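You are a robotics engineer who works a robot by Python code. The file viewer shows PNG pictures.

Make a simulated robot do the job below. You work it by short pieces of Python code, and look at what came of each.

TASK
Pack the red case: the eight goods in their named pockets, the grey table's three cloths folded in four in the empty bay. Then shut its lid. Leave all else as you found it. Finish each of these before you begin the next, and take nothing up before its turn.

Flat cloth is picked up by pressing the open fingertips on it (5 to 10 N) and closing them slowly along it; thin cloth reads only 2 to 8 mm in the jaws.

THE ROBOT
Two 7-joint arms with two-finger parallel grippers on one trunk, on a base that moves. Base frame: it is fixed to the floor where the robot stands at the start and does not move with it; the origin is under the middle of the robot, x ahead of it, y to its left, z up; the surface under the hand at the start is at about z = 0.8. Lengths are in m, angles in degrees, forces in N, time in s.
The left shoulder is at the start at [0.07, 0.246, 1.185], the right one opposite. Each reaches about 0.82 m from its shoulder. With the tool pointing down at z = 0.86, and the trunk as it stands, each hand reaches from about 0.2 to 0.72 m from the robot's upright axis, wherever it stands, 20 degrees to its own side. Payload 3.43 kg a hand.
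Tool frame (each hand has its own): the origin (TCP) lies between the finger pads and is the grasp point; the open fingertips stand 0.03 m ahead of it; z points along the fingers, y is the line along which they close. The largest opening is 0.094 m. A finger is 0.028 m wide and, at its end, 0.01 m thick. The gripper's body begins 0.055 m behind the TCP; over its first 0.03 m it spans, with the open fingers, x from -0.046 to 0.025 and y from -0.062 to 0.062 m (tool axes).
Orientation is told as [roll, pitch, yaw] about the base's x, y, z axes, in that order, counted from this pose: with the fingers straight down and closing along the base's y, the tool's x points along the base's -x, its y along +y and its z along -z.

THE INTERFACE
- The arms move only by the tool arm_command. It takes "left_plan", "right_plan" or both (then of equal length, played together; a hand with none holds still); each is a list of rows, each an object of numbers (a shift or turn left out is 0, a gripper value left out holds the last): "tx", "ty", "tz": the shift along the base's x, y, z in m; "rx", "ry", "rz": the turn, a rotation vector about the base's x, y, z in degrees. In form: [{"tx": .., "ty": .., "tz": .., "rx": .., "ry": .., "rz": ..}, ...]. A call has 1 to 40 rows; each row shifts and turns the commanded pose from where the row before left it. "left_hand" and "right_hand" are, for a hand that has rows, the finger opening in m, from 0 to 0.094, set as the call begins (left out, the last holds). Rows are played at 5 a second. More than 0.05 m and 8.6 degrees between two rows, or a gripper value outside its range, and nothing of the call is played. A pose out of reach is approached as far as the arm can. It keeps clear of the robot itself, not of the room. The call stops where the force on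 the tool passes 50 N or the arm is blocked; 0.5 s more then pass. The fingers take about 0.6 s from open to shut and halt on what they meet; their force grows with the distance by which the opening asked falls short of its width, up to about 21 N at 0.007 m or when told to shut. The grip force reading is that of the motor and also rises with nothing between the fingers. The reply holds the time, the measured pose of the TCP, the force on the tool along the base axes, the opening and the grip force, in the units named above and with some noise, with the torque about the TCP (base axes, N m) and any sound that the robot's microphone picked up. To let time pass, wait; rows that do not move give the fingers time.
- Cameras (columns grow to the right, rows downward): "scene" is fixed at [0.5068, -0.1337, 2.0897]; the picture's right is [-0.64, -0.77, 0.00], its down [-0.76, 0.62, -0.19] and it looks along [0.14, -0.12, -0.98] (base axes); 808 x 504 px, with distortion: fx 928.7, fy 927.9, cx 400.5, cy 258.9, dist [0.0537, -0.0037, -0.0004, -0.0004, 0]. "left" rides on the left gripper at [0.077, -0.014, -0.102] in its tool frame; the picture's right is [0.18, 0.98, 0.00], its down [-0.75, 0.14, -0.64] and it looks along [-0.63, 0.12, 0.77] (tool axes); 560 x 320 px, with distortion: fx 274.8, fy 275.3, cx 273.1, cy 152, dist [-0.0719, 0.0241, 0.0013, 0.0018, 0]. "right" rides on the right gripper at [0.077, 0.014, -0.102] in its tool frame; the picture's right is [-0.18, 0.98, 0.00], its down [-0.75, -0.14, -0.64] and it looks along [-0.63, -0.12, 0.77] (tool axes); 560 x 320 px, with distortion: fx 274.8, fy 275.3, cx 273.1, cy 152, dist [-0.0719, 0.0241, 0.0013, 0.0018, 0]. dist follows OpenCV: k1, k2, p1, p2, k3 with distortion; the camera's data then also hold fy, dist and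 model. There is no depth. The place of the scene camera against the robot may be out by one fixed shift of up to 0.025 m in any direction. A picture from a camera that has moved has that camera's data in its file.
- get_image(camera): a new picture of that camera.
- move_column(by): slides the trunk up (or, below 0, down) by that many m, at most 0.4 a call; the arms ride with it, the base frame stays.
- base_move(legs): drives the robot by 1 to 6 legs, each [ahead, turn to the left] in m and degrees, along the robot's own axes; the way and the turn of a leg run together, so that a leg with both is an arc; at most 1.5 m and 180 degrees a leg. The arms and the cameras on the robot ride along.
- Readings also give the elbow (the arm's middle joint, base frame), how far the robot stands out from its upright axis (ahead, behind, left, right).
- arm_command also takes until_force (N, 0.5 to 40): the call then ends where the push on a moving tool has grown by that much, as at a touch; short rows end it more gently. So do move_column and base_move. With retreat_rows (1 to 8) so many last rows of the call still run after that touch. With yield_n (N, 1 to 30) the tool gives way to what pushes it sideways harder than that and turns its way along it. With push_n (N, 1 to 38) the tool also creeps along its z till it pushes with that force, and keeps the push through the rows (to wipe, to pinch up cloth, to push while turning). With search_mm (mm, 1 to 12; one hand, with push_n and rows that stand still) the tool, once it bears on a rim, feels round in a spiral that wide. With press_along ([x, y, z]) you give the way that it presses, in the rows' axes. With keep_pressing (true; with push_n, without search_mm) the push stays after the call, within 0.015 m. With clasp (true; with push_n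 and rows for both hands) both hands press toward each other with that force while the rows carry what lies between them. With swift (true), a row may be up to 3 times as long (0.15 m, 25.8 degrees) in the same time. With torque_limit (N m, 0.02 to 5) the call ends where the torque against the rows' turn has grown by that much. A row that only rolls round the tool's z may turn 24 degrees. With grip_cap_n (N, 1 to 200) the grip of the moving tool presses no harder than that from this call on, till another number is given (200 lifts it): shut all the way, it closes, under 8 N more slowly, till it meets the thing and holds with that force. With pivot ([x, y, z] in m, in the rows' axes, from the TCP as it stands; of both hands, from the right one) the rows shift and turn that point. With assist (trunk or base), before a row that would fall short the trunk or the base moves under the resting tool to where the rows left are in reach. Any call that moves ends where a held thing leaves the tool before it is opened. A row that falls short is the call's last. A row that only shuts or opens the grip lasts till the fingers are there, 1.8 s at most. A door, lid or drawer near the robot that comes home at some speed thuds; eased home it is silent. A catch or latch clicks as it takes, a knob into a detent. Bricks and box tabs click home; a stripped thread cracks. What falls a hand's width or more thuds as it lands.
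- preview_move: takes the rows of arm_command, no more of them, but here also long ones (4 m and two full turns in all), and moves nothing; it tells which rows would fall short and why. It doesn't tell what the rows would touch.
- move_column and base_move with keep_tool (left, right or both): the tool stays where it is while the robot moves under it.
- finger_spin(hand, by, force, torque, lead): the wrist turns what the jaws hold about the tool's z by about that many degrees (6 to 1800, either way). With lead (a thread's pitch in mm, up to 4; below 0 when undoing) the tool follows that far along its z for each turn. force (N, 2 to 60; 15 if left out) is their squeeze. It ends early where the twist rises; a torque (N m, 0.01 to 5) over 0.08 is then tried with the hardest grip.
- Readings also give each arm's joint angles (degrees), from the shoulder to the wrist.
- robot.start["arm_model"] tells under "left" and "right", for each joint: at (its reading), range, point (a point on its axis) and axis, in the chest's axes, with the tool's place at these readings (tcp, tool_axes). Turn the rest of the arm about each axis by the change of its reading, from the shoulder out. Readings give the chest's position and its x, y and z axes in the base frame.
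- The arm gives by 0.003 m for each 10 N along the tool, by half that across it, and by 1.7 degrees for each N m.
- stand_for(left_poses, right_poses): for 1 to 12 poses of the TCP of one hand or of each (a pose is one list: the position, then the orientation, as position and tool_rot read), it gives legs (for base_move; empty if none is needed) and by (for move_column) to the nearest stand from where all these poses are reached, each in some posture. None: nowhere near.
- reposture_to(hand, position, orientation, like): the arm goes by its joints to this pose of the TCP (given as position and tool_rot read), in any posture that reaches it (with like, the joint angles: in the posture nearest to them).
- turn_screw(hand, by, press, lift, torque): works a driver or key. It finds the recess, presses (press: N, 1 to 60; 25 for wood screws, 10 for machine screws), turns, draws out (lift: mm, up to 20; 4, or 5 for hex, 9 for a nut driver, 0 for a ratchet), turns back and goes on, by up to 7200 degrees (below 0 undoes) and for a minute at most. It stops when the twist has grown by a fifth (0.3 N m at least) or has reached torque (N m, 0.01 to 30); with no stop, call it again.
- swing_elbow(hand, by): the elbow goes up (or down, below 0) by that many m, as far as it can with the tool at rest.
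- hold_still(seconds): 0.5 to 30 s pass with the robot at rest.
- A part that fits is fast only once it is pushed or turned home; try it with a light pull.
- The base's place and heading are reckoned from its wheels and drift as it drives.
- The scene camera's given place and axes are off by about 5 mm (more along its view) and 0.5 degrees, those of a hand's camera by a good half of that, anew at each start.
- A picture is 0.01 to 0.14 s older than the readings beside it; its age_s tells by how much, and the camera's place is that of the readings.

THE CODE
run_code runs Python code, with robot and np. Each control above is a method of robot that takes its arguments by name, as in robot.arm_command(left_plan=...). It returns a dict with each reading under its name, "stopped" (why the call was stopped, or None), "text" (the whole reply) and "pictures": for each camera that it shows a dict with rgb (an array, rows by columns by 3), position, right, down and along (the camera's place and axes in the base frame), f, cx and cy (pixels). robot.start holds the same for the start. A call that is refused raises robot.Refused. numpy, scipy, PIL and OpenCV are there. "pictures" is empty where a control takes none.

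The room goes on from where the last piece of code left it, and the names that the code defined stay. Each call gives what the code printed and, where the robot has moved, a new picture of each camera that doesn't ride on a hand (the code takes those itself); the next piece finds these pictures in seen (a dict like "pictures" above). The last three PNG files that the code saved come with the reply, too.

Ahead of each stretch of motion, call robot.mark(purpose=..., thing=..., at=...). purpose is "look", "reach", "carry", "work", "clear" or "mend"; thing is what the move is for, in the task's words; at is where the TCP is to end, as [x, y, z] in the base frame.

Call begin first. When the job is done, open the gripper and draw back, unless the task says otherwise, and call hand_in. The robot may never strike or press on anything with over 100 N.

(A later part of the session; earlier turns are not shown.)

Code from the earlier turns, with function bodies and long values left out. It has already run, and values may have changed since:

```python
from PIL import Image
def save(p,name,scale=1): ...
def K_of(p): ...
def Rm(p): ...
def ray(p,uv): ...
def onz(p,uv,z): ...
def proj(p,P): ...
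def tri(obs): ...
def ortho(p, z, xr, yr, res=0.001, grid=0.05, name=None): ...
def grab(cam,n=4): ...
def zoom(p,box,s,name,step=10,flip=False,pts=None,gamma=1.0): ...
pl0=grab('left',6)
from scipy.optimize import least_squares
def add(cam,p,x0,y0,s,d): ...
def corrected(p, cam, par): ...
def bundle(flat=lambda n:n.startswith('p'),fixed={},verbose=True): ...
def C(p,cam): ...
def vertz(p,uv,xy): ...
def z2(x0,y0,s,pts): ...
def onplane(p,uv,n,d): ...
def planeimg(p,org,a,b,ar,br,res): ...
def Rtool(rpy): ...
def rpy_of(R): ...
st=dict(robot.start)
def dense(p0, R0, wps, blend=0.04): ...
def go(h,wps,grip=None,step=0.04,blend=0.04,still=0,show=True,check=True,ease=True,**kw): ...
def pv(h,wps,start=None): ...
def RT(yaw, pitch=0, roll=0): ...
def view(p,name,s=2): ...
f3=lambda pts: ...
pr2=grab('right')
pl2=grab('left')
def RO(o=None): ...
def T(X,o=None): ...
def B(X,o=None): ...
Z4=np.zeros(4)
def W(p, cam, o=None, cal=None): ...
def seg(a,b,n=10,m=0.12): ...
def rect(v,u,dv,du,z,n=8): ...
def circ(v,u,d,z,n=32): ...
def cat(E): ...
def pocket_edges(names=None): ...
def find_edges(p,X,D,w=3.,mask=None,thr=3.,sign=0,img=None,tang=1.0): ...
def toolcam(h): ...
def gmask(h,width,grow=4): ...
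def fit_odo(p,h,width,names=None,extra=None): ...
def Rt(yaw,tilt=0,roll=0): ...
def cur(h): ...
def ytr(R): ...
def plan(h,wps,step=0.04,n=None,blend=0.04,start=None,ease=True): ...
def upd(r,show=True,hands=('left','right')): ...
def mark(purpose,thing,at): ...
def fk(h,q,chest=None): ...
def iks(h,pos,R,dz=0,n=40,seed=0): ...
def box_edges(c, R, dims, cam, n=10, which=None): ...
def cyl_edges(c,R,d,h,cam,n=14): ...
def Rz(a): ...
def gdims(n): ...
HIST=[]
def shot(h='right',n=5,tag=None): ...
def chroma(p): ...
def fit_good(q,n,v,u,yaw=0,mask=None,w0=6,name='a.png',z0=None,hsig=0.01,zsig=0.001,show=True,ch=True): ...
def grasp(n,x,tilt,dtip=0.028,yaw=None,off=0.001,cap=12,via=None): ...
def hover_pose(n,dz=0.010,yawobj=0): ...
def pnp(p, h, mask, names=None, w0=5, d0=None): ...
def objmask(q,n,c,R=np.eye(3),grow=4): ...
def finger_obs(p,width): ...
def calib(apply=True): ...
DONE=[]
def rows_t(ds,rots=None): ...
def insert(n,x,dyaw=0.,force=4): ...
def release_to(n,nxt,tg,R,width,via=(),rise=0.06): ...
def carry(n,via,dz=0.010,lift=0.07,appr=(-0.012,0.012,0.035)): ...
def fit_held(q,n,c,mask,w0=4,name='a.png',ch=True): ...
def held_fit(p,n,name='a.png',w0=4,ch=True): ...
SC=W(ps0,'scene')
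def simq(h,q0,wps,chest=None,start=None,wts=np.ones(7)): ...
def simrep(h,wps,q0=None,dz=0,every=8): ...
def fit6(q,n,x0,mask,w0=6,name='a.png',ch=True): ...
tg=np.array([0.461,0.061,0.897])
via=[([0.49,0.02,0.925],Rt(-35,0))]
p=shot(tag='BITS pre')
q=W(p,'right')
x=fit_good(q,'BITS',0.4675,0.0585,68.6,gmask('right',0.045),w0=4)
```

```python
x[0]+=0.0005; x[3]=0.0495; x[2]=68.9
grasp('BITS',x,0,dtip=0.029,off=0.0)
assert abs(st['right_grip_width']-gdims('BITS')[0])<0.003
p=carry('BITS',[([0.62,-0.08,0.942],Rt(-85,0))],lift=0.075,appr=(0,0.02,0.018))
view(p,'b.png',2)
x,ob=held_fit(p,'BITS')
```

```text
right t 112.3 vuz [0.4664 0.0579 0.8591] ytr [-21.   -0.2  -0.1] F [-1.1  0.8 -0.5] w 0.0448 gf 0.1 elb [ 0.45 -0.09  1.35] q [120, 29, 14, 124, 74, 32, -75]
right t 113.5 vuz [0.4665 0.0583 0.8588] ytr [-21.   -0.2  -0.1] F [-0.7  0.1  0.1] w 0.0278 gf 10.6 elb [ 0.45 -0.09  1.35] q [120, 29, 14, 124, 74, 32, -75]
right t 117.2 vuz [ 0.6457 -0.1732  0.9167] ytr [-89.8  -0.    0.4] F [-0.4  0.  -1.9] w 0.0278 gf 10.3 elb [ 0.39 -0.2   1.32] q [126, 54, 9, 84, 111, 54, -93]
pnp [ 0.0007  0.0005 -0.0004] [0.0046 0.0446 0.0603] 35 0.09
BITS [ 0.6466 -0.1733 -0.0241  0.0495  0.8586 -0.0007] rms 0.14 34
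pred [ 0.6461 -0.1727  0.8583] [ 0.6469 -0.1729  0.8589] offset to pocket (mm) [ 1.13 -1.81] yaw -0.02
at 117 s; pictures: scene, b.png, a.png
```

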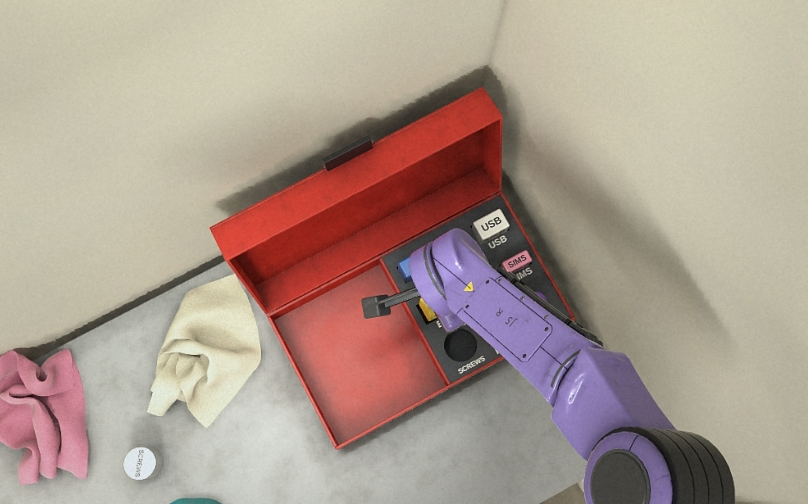

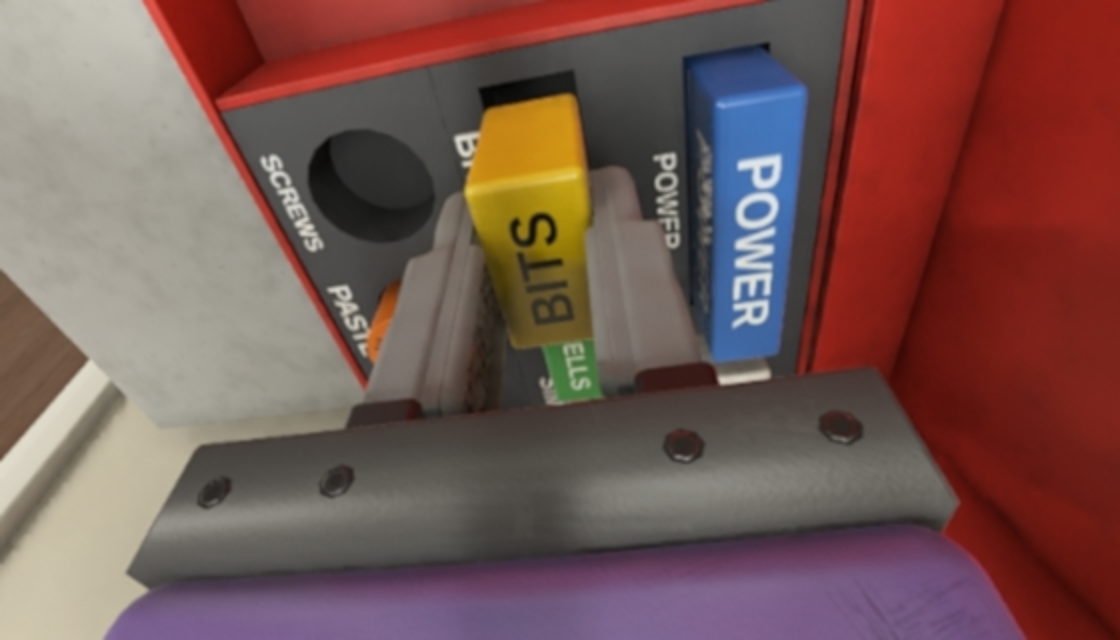

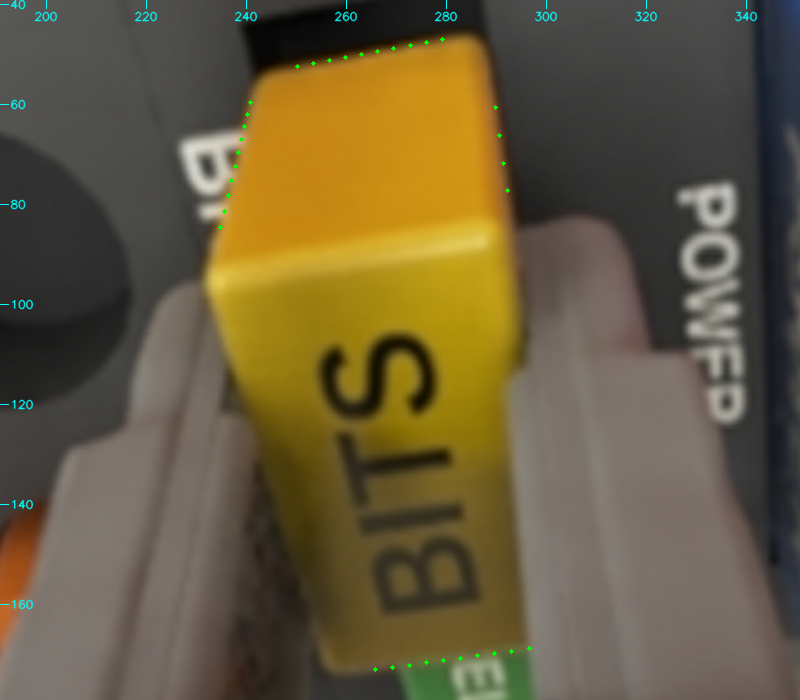

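```python
x[0]+=0.0002; x[1]+=0.0003
insert('BITS',x)
p=shot(tag='BITS in'); zoom(p,(180,20,380,200),4,'a.png',step=20);
```

```text
STOPPED: stopped in row 11 (right hand): the force on the tool changed by as much as was asked; the commanded pose now lies on the row's line, as far along as the tool got
stopped in row 11 (right hand): the force on the tool changed by as much as was asked; the commanded pose now lies on the row's line, as far along as the tool got
right t 120.1 vuz [ 0.6446 -0.1713  0.8831] ytr [-89.8  -0.    0.3] F [-0.6 -0.2 -0.1] w 0.0278 gf 10.5 elb [ 0.4 -0.2  1.3] q [118, 54, 13, 81, 112, 51, -92]
bottom now at 0.825
at 120 s; pictures: scene, a.png
```

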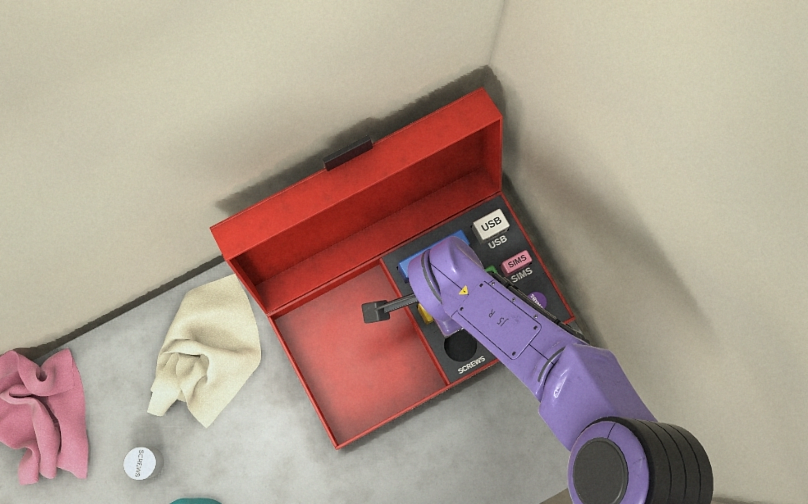

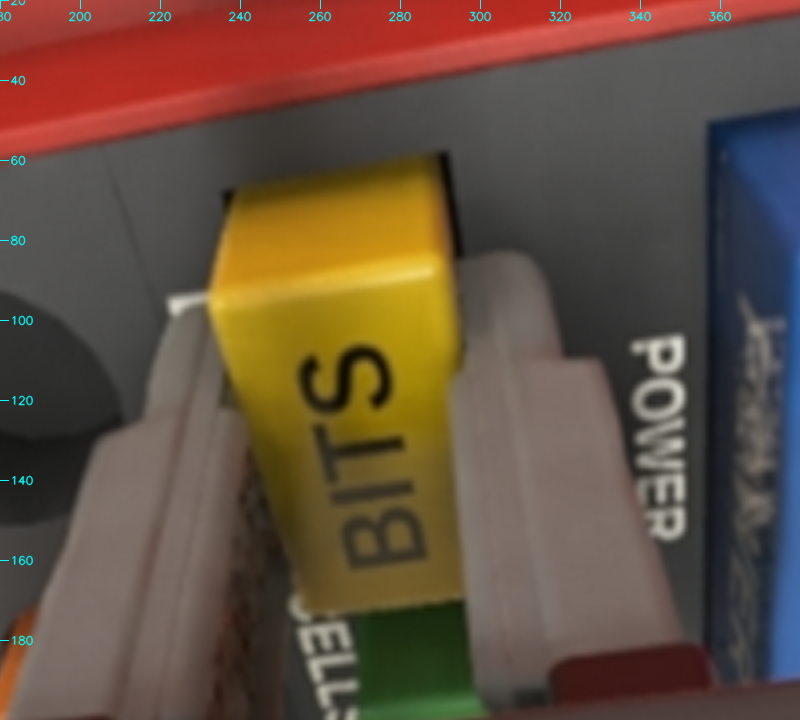

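```python
p0=cur('right')[0]; mark('clear','BITS',p0+[0,0.01,0.045])
rows=[dict(tx=0.)]*2+plan('right',[(p0+[0,0,0.035],None),(p0+[0,0.01,0.045],None)],0.025,blend=0.01,ease=False)
upd(robot.arm_command(right_plan=rows,right_hand=0.042),show=False); DONE.append('BITS')
tg=np.array([0.650,0.272,0.89]); mark('reach','SCREWS',tg)
go('right',[([0.648,0.2,0.925],None),(tg,Rt(-90,0))],grip=0.06)
p=shot(tag='SCREWS pre'); q=W(p,'right'); view(p,'b.png',2)
x=fit_good(q,'SCREWS',0.650,0.266,0,gmask('right',0.06),w0=3,ch=False)
```

```text
right t 124.8 vuz [0.6495 0.2729 0.8903] ytr [-89.9   0.3  -0. ] F [-1.4 -0.3 -0.6] w 0.0596 gf 0.1 elb [0.47 0.07 1.27] q [100, 0, 36, 62, 116, 61, -53]
SCREWS v u yaw h z0 dsize [ 0.6486  0.2705 -0.      0.0498  0.8006 -0.0026] rms 0.79 33
at 125 s; pictures: scene, b.png, a.png
```

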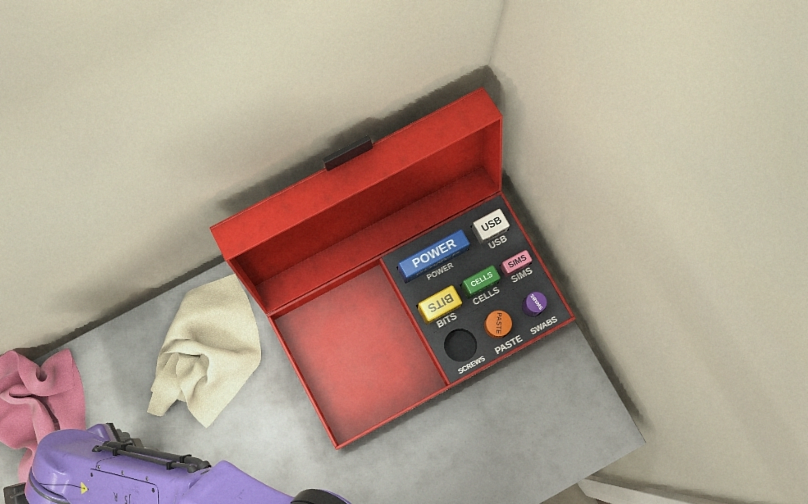

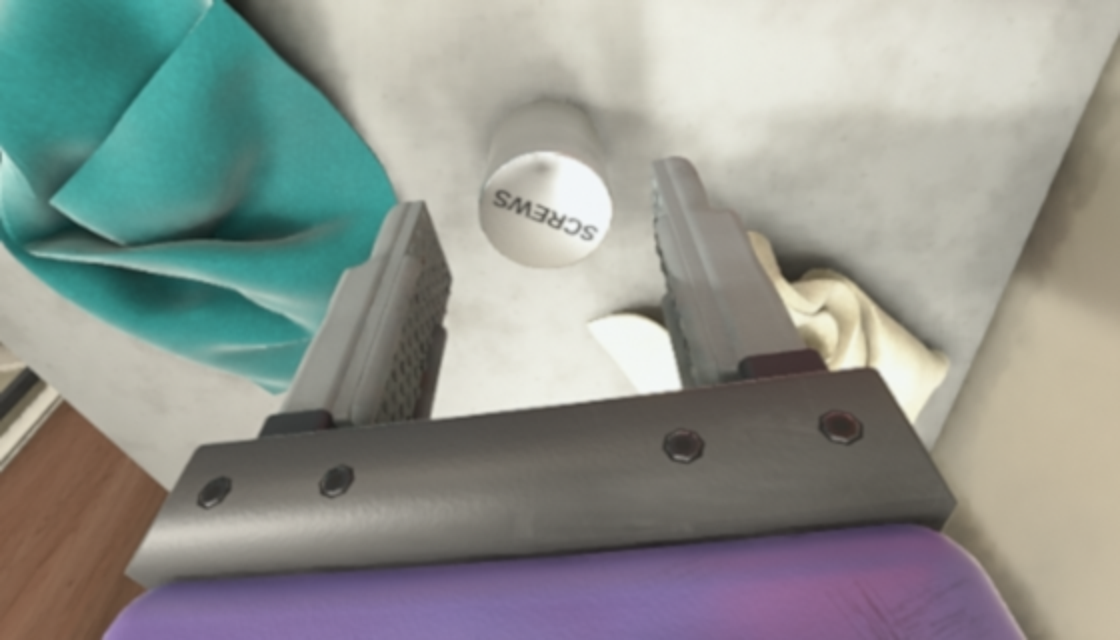

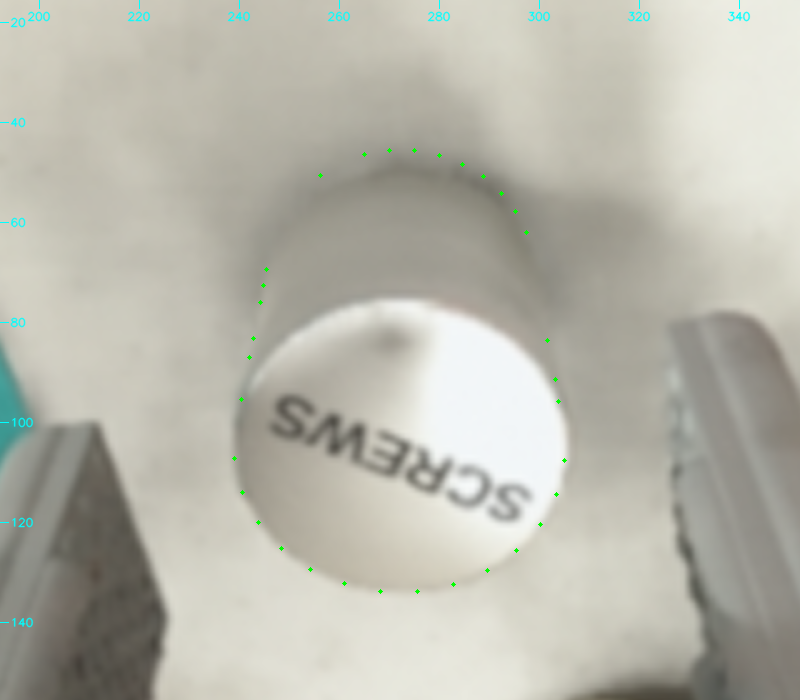

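```python
def fit_top(qs,d,x0,masks=None,w0=3):
    x=np.array(x0,float)
    for w in(w0,2,1.5):
        ob=[find_edges(q,*cat(circ(x[0],x[1],d,x[2],48)),w=w,mask=None if masks is None else masks[i],thr=2) for i,q in enumerate(qs)]
        s=least_squares(lambda x:np.concatenate([((proj(q,cat(circ(x[0],x[1],d,x[2],48))[0])-e)*nn).sum(1)[ok] for q,(e,nn,ok) in zip(qs,ob)]),x,loss='soft_l1',f_scale=0.3,x_scale=1e-3); x=s.x
    print(x,np.sqrt(np.mean(s.fun**2)).round(2),len(s.fun)); return x
xt=fit_top([q],0.0416,[0.649,0.267,0.843]); xt2=fit_top([q,SC],0.0416,xt)
print(fit_top([SC],0.0416,xt))
zoom(q,(200,30,350,150),5,'a.png',pts=proj(q,cat(circ(xt[0],xt[1],0.0416,xt[2],48)+circ(xt[0],xt[1],0.0416,0.8005,48))[0]),step=20);
```

```text
[0.6476 0.2658 0.842 ] 0.4 48
[0.6477 0.2658 0.8422] 0.68 82
[0.6523 0.2714 0.8183] 0.13 48
[0.6523 0.2714 0.8183]
at 125 s; pictures: a.png
```

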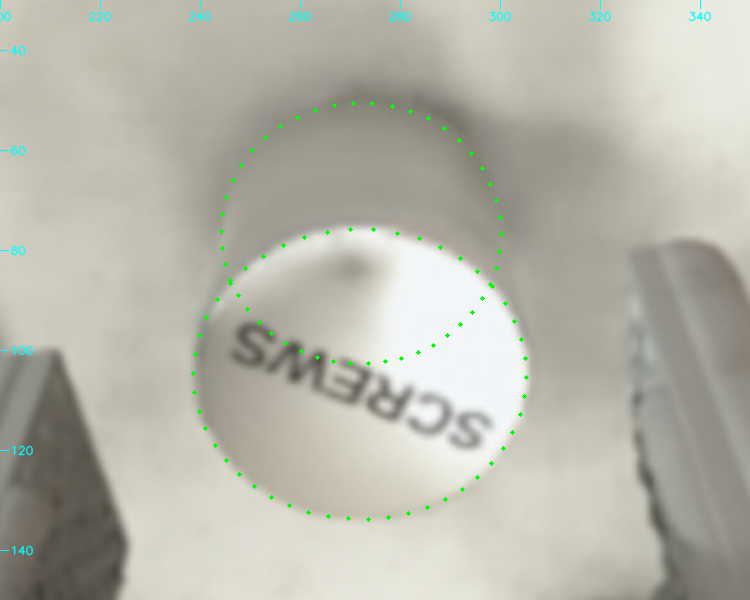

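```python
x=np.array([0.6483,0.2662,0,0.0417,0.8005,0])
grasp('SCREWS',x,0,dtip=0.0275,yaw=-90,off=0.0,cap=14)
assert abs(st['right_grip_width']-gdims('SCREWS')[0])<0.003
p=carry('SCREWS',[([0.59,-0.07,0.94],None)],lift=0.075,appr=(0,0.015,0.02))
view(p,'b.png',2)
x,ob=held_fit(p,'SCREWS',ch=False,w0=3)
```

```text
right t 125.9 vuz [0.6494 0.2661 0.8584] ytr [-90.3  -0.2  -0.2] F [-0.7 -0.1 -0.9] w 0.0596 gf 0.0 elb [0.47 0.07 1.25] q [96, 0, 36, 59, 116, 58, -53]
right t 127.2 vuz [0.6491 0.2659 0.8581] ytr [-90.3  -0.2  -0.2] F [-0.5 -0.9 -0.9] w 0.0411 gf 11.9 elb [0.47 0.07 1.25] q [96, 0, 36, 59, 115, 58, -53]
right t 131.0 vuz [ 0.585  -0.1716  0.9151] ytr [-89.9  -0.    0.1] F [-0.9 -0.2 -1.5] w 0.0411 gf 12.3 elb [ 0.36 -0.22  1.34] q [141, 57, -5, 99, 105, 49, -84]
pnp [0.0006 0.     0.0001] [-0.0007  0.01    0.0023] 3 0.09
SCREWS [ 0.5853 -0.1709  0.      0.0428  0.8581 -0.0001] rms 0.22 24
pred [ 0.5851 -0.1715  0.8575] [ 0.5857 -0.1717  0.8575] offset to pocket (mm) [-0.26  0.46] yaw 0.0
at 131 s; pictures: scene, b.png, a.png
```

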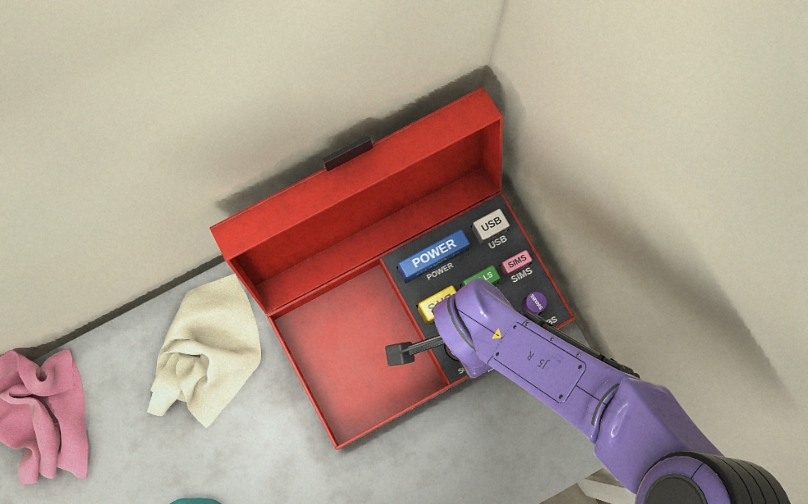

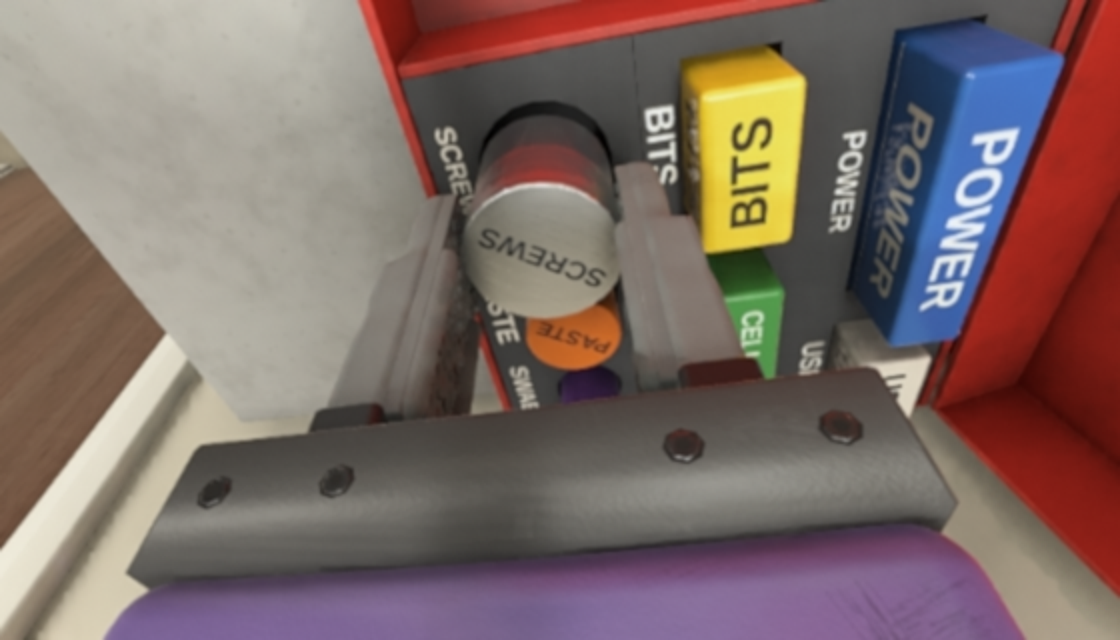

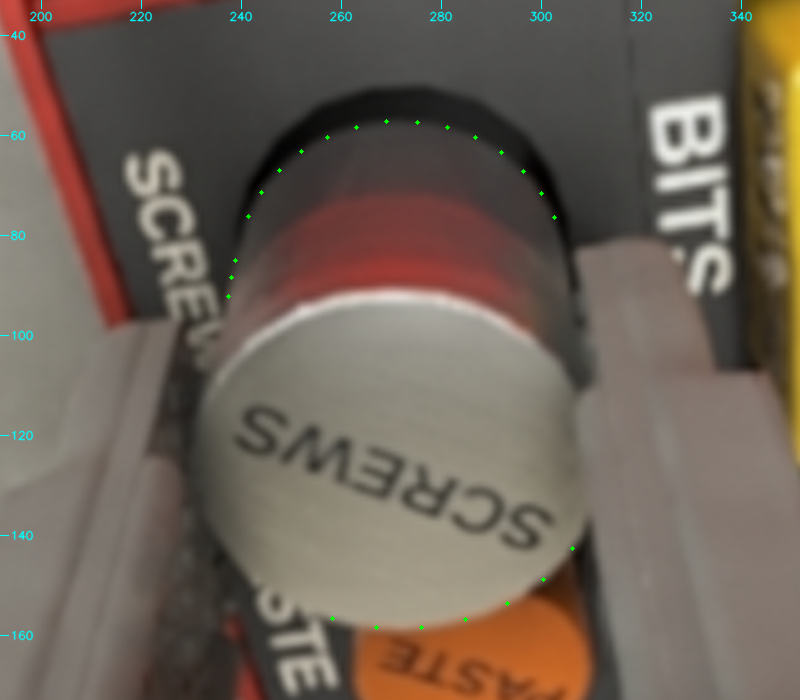

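```python
x[0]+=0.0002; x[1]-=0.0002
insert('SCREWS',x)
p=shot(tag='SCREWS in'); zoom(p,(180,20,380,200),4,'a.png',step=20)
ps1=grab('scene'); SC1=W(ps1,'scene')
ortho(SC1,0.805,(0.33,0.9),(-0.05,0.5),0.0005,name='b.png');
```

```text
STOPPED: stopped in row 11 (right hand): the force on the tool changed by as much as was asked; the commanded pose now lies on the row's line, as far along as the tool got
stopped in row 11 (right hand): the force on the tool changed by as much as was asked; the commanded pose now lies on the row's line, as far along as the tool got
right t 133.9 vuz [ 0.5862 -0.172   0.8819] ytr [-89.8  -0.    0.2] F [-1.1 -1.   0. ] w 0.0411 gf 12.6 elb [ 0.37 -0.22  1.32] q [132, 58, 0, 96, 104, 45, -82]
bottom now at 0.8249
at 134 s; pictures: scene, a.png, b.png
```

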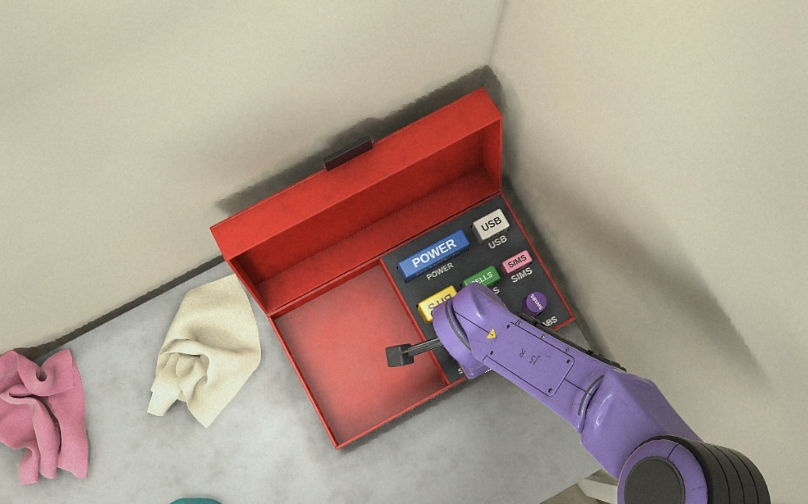

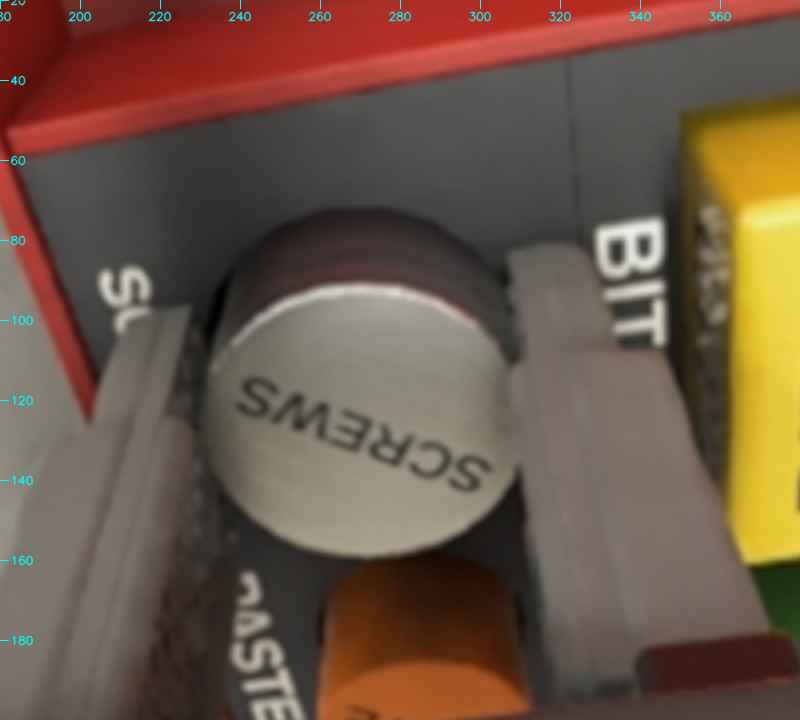

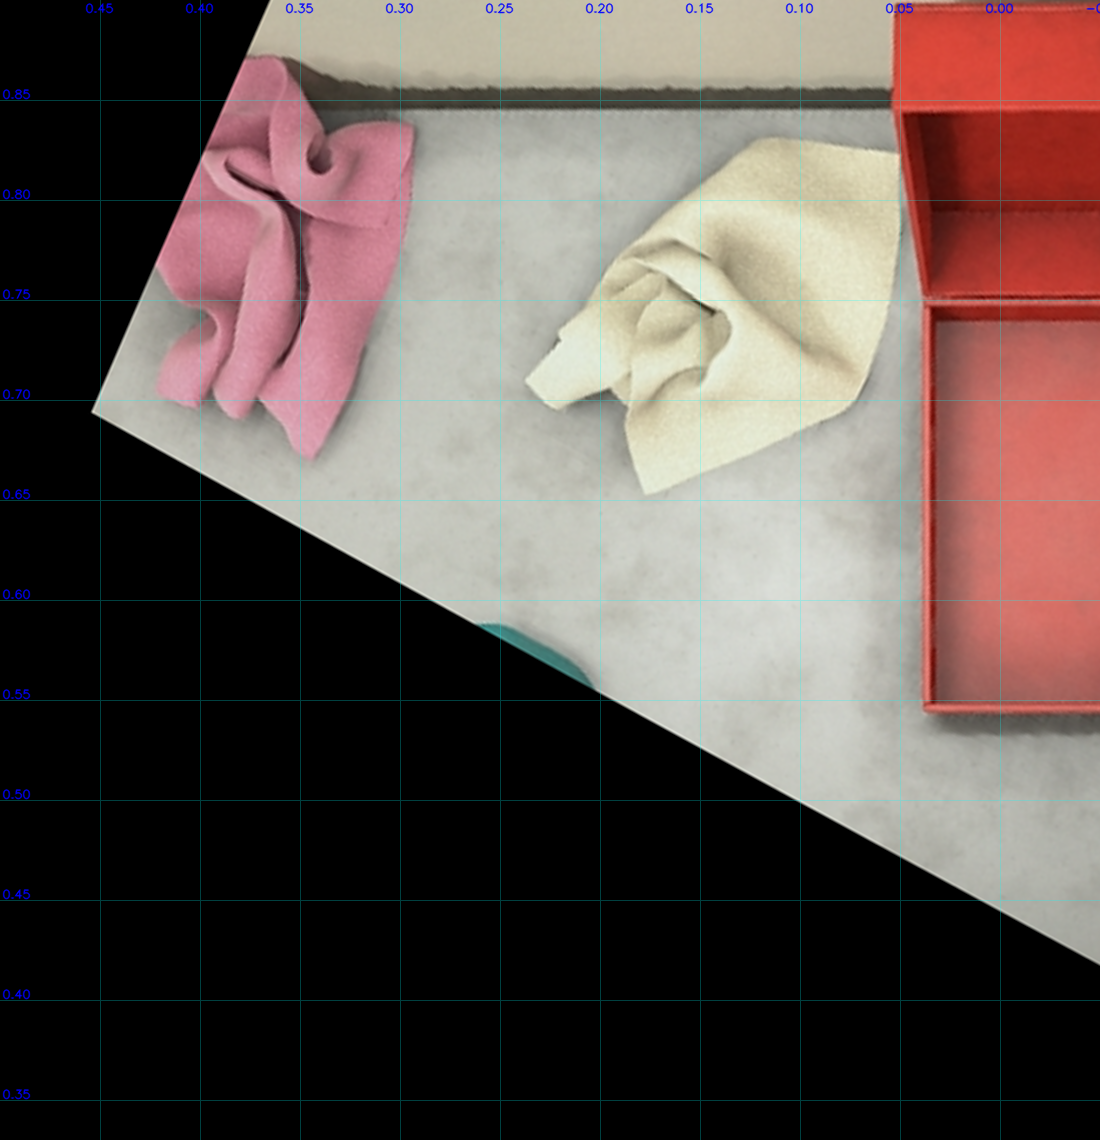

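```python
def hp(tag): 
    h=[h for h in HIST if h[0]==tag][-1]; return W(h[2],h[1],h[3] if h[0].startswith('c') else None)
views=[W(pl0,'left',Z4),W(pr2,'right'),hp('USB pre'),hp('SCREWS pre'),hp('PASTE pre'),hp('BITS pre')]
ims=[ortho(q,0.805,(0.36,0.66),(0.10,0.42),0.0006) for q in views]
Image.fromarray(np.vstack([np.hstack(ims[:3]),np.hstack(ims[3:])])).save('a.png')
L2=W(pl2,'left'); print('blue leg',onz(L2,np.array([(259,2)]),0.0),onz(L2,np.array([(224,119)]),0.8))
```

```text
blue leg [[0.3112 0.5152 0.    ]] [[0.2969 0.485  0.8   ]]
at 134 s; pictures: a.png
```

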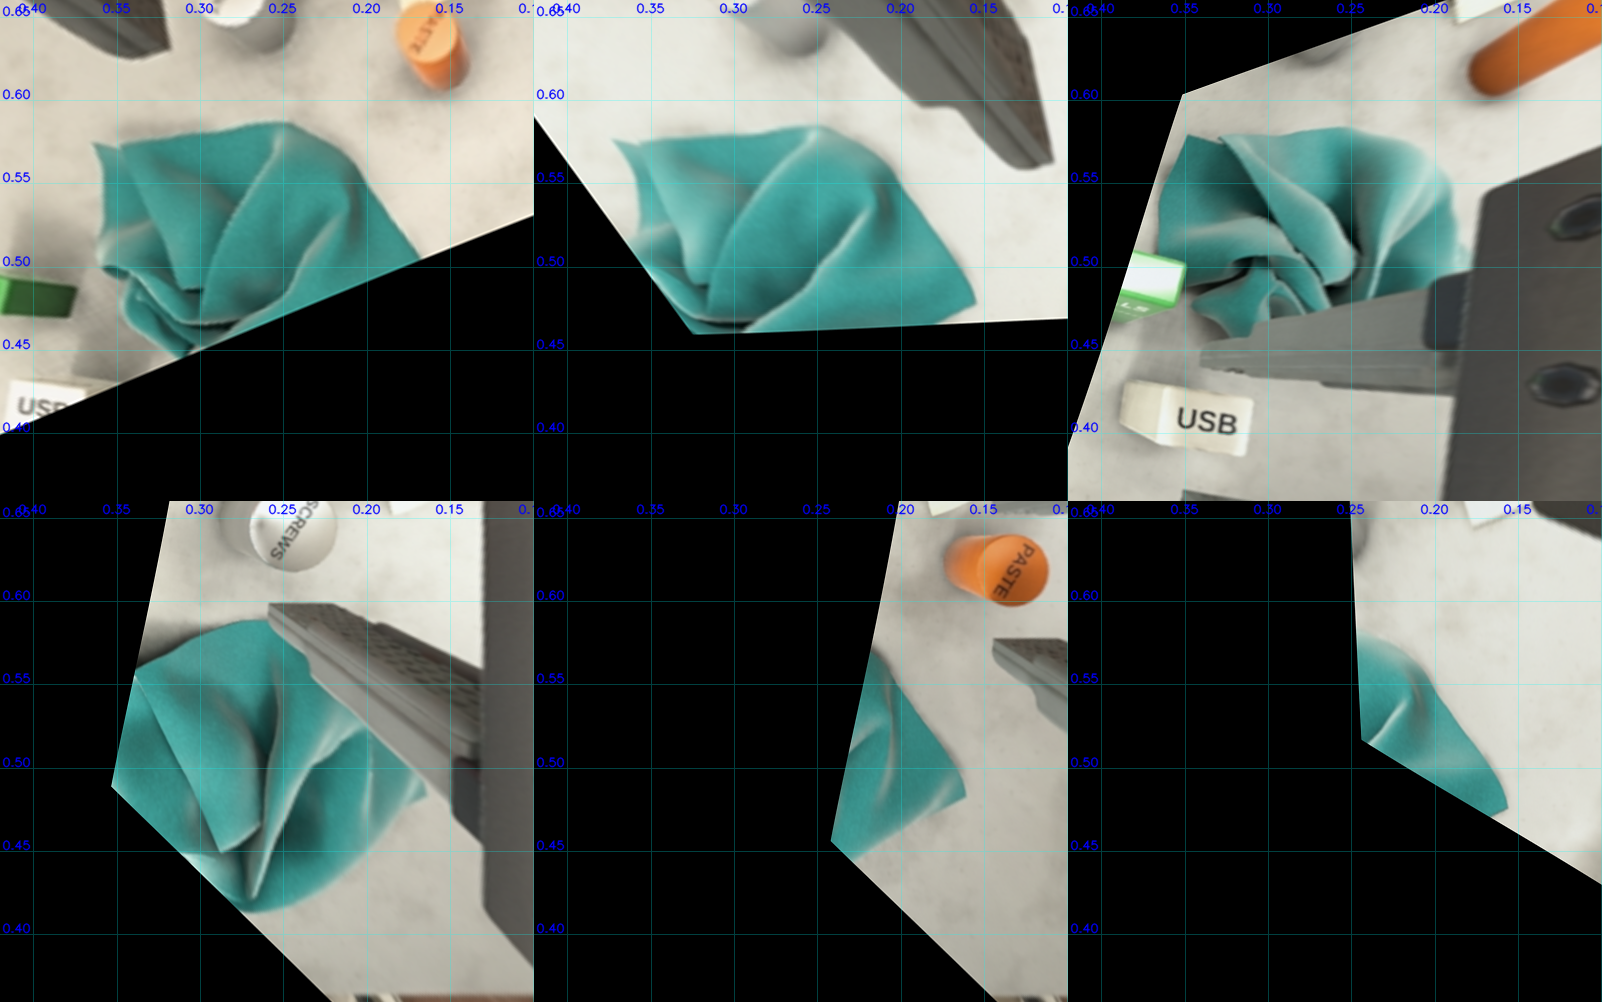

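```python
zoom(hp('USB pre'),(330,0,530,200),5,'a.png',gamma=0.7,step=20)
zoom(hp('SCREWS pre'),(0,0,210,210),4.5,'b.png',gamma=0.7,step=20)
zoom(hp('CELLS pre'),(260,70,440,210),6,'c.png',gamma=0.7,step=20)
print(cur('left')[0],ytr(cur('left')[1]),st['left_joint angles'])
simrep('left',[([0.45,0.52,1.06],Rt(-80)),([0.55,0.38,0.97],Rt(-90)),([0.56,0.34,0.83],None),([0.56,0.36,1.1],None),([0.40,0.36,0.84],None)],every=6);
```

```text
[0.2881 0.6739 1.1384] [-72.9  -0.    0. ] [146.7, 110.3, 57.7, 134.9, -13.6, -162.5, 19.0]
[ 147.  110.   58.  135.  -14. -162.   19.] [-0.    0.74  1.17]
[ 168.   83.   20.  133.  -44. -111.   -7.] [0.06 0.76 1.28]
[142.  53.  35. 123. -47. -80. -16.] [0.17 0.72 1.38]
[126.  35.  44. 111. -49. -71. -18.] [0.27 0.66 1.37]
[112.  18.  50.  94. -49. -68. -21.] [0.33 0.6  1.33]
[ 99.   8.  48.  81. -55. -61. -22.] [0.36 0.55 1.27]
[ 97.   5.  49.  78. -54. -62. -22.] [0.37 0.54 1.26]
[110.  11.  53.  87. -45. -71. -20.] [0.35 0.56 1.33]
[120.  15.  57.  89. -35. -82. -19.] [0.32 0.58 1.37]
[119.  18.  53. 101. -45. -72. -15.] [0.32 0.59 1.37]
[114.  16.  46. 110. -61. -57.  -7.] [0.34 0.59 1.34]
[105.  11.  38. 113. -82. -46.   7.] [0.36 0.57 1.3 ]
[105.  11.  38. 113. -82. -46.   7.] [0.36 0.57 1.3 ]
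min elbow u [0.371 0.53  1.241]
at 134 s; pictures: a.png, b.png, c.png
```

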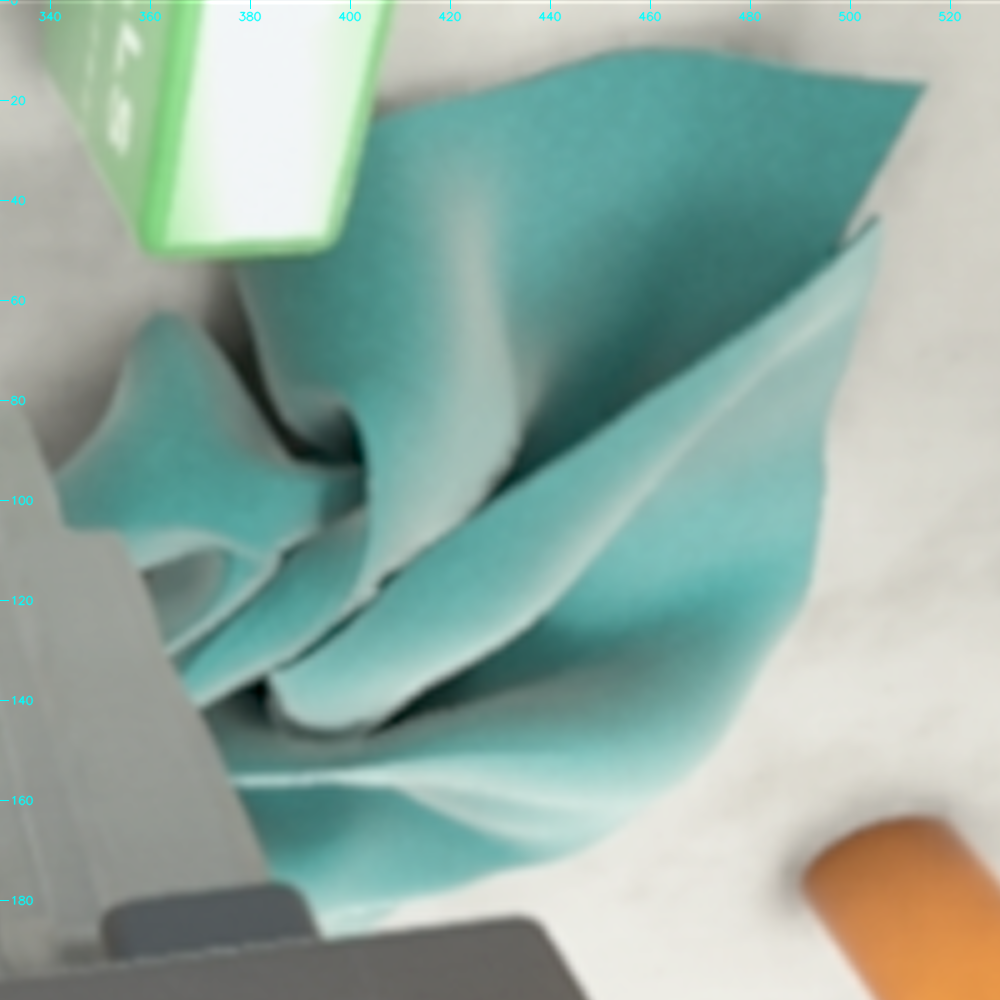

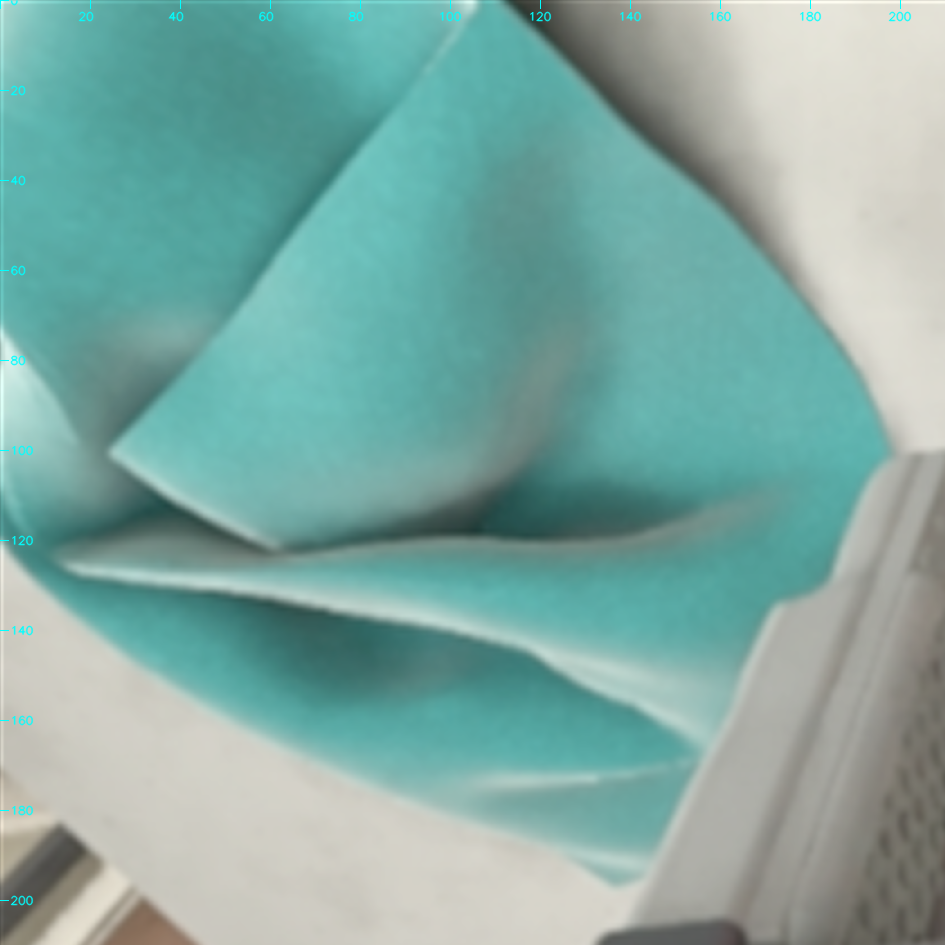

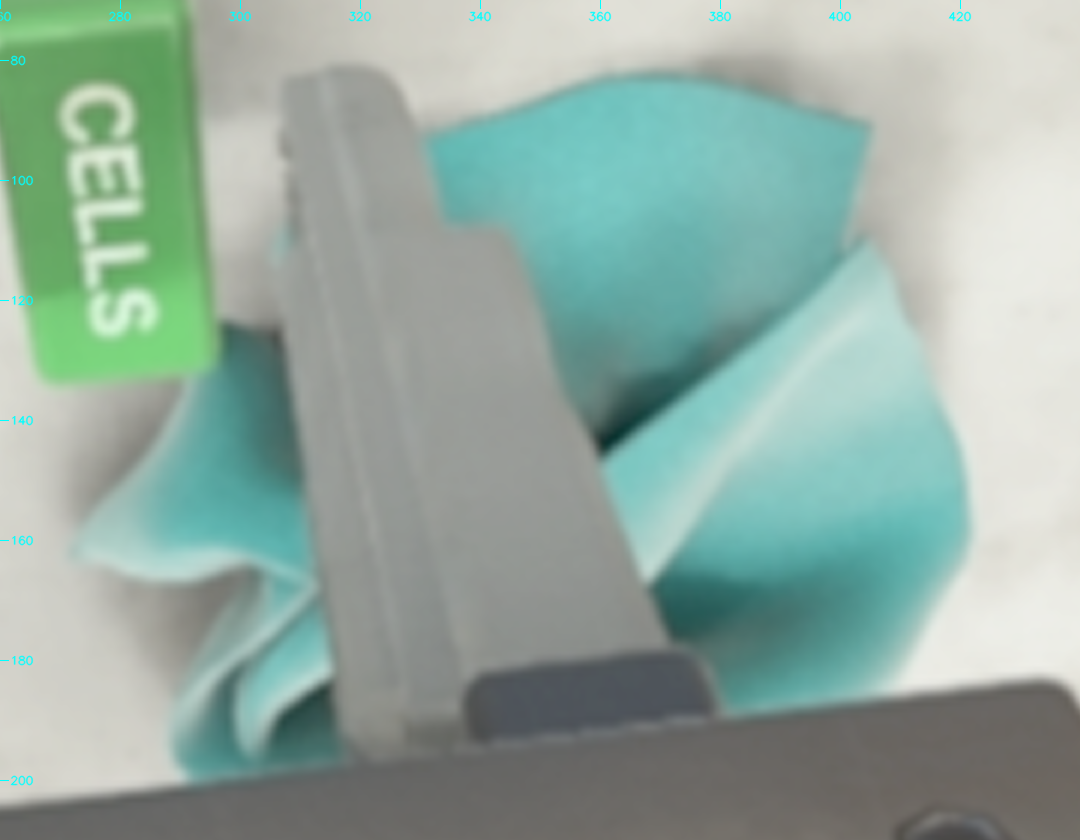

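```python
def go2(wl,wr,gl=None,gr=None,step=0.04,blend=0.04,still=0,pre=0,show=True,check=True,ease=True,**kw):
    n=max(len(plan('left',wl,step,blend=blend,ease=ease)),len(plan('right',wr,step,blend=blend,ease=ease)))
    z=[dict(tx=0.)]
    a=dict(left_plan=z*pre+plan('left',wl,step,n,blend,ease=ease)+z*still,right_plan=z*pre+plan('right',wr,step,n,blend,ease=ease)+z*still)
    assert n+pre+still<=40,n
    if check:
        t=robot.preview_move(**a)['text']
        if 'every row is in reach' not in t: print('PREVIEW:',t); raise RuntimeError('preview')
    if gl is not None: a['left_hand']=float(gl)
    if gr is not None: a['right_hand']=float(gr)
    return upd(robot.arm_command(**a,**kw),show)
p0=cur('right')[0]; mark('clear','SCREWS',p0+[0,0,0.04])
rows=[dict(tx=0.)]*2+plan('right',[(p0+[0,0,0.04],None)],0.025,ease=False)
upd(robot.arm_command(right_plan=rows,right_hand=0.050),show=False); DONE.append('SCREWS')
mark('reach','teal cloth',[0.55,0.42,1.0])
go2([([0.42,0.55,1.07],Rt(-80)),([0.53,0.43,1.0],Rt(-90))],[([0.56,-0.08,0.99],None),([0.54,0.0,1.02],Rt(-80))],gl=0.05)
pL=shot('left',tag='c teal L0'); view(pL,'a.png',3)
sol=iks('right',np.array([0.47,0.08,0.99]),Rt(80),0,24)
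for q_,e in sol: print(q_.round(0),e.round(2))
```

```text
left t 138.5 vuz [0.5297 0.4295 1.0003] ytr [-90.1  -0.1   0. ] F [-0.3 -0.2 -0.5] w 0.0496 gf 0.0 elb [0.31 0.64 1.34] q [114, 27, 52, 100, -51, -74, -21]
right t 138.5 vuz [ 0.5403 -0.0002  1.0204] ytr [-80.1   0.2  -0.2] F [-0.9  0.  -0.6] w 0.05 gf 0.0 elb [ 0.35 -0.17  1.42] q [153, 42, 6, 122, 104, 56, -68]
[ 50.  66. 119. 133.  35. 115. 136.] [ 0.35 -0.23  1.16]
[  47.   66.  122.  133.  -68. -117.   33.] [ 0.35 -0.23  1.16]
[104.  67.  63. 133.  57.  90. 151.] [ 0.37 -0.23  1.26]
[  28.   58.  142.  133.  -66. -133.   39.] [ 0.33 -0.22  1.11]
[  24.   54.  147.  133.  -64. -139.   42.] [ 0.33 -0.21  1.09]
[147.  28.  15. 133. -54. -41.   0.] [ 0.37 -0.1   1.45]
[150.  13.   9. 133. 130.  28. 147.] [ 0.36 -0.04  1.48]
[152.   3.   6. 133. 156.  23. 127.] [0.35 0.01 1.49]
[152.  -2.   5. 133.   5. -22. -57.] [0.34 0.04 1.49]
[ 153.  -10.    3.  133. -163.   23.   92.] [0.33 0.07 1.48]
[153. -12.   2. 133.  35. -24. -82.] [0.32 0.09 1.48]
at 139 s; pictures: scene, a.png
```

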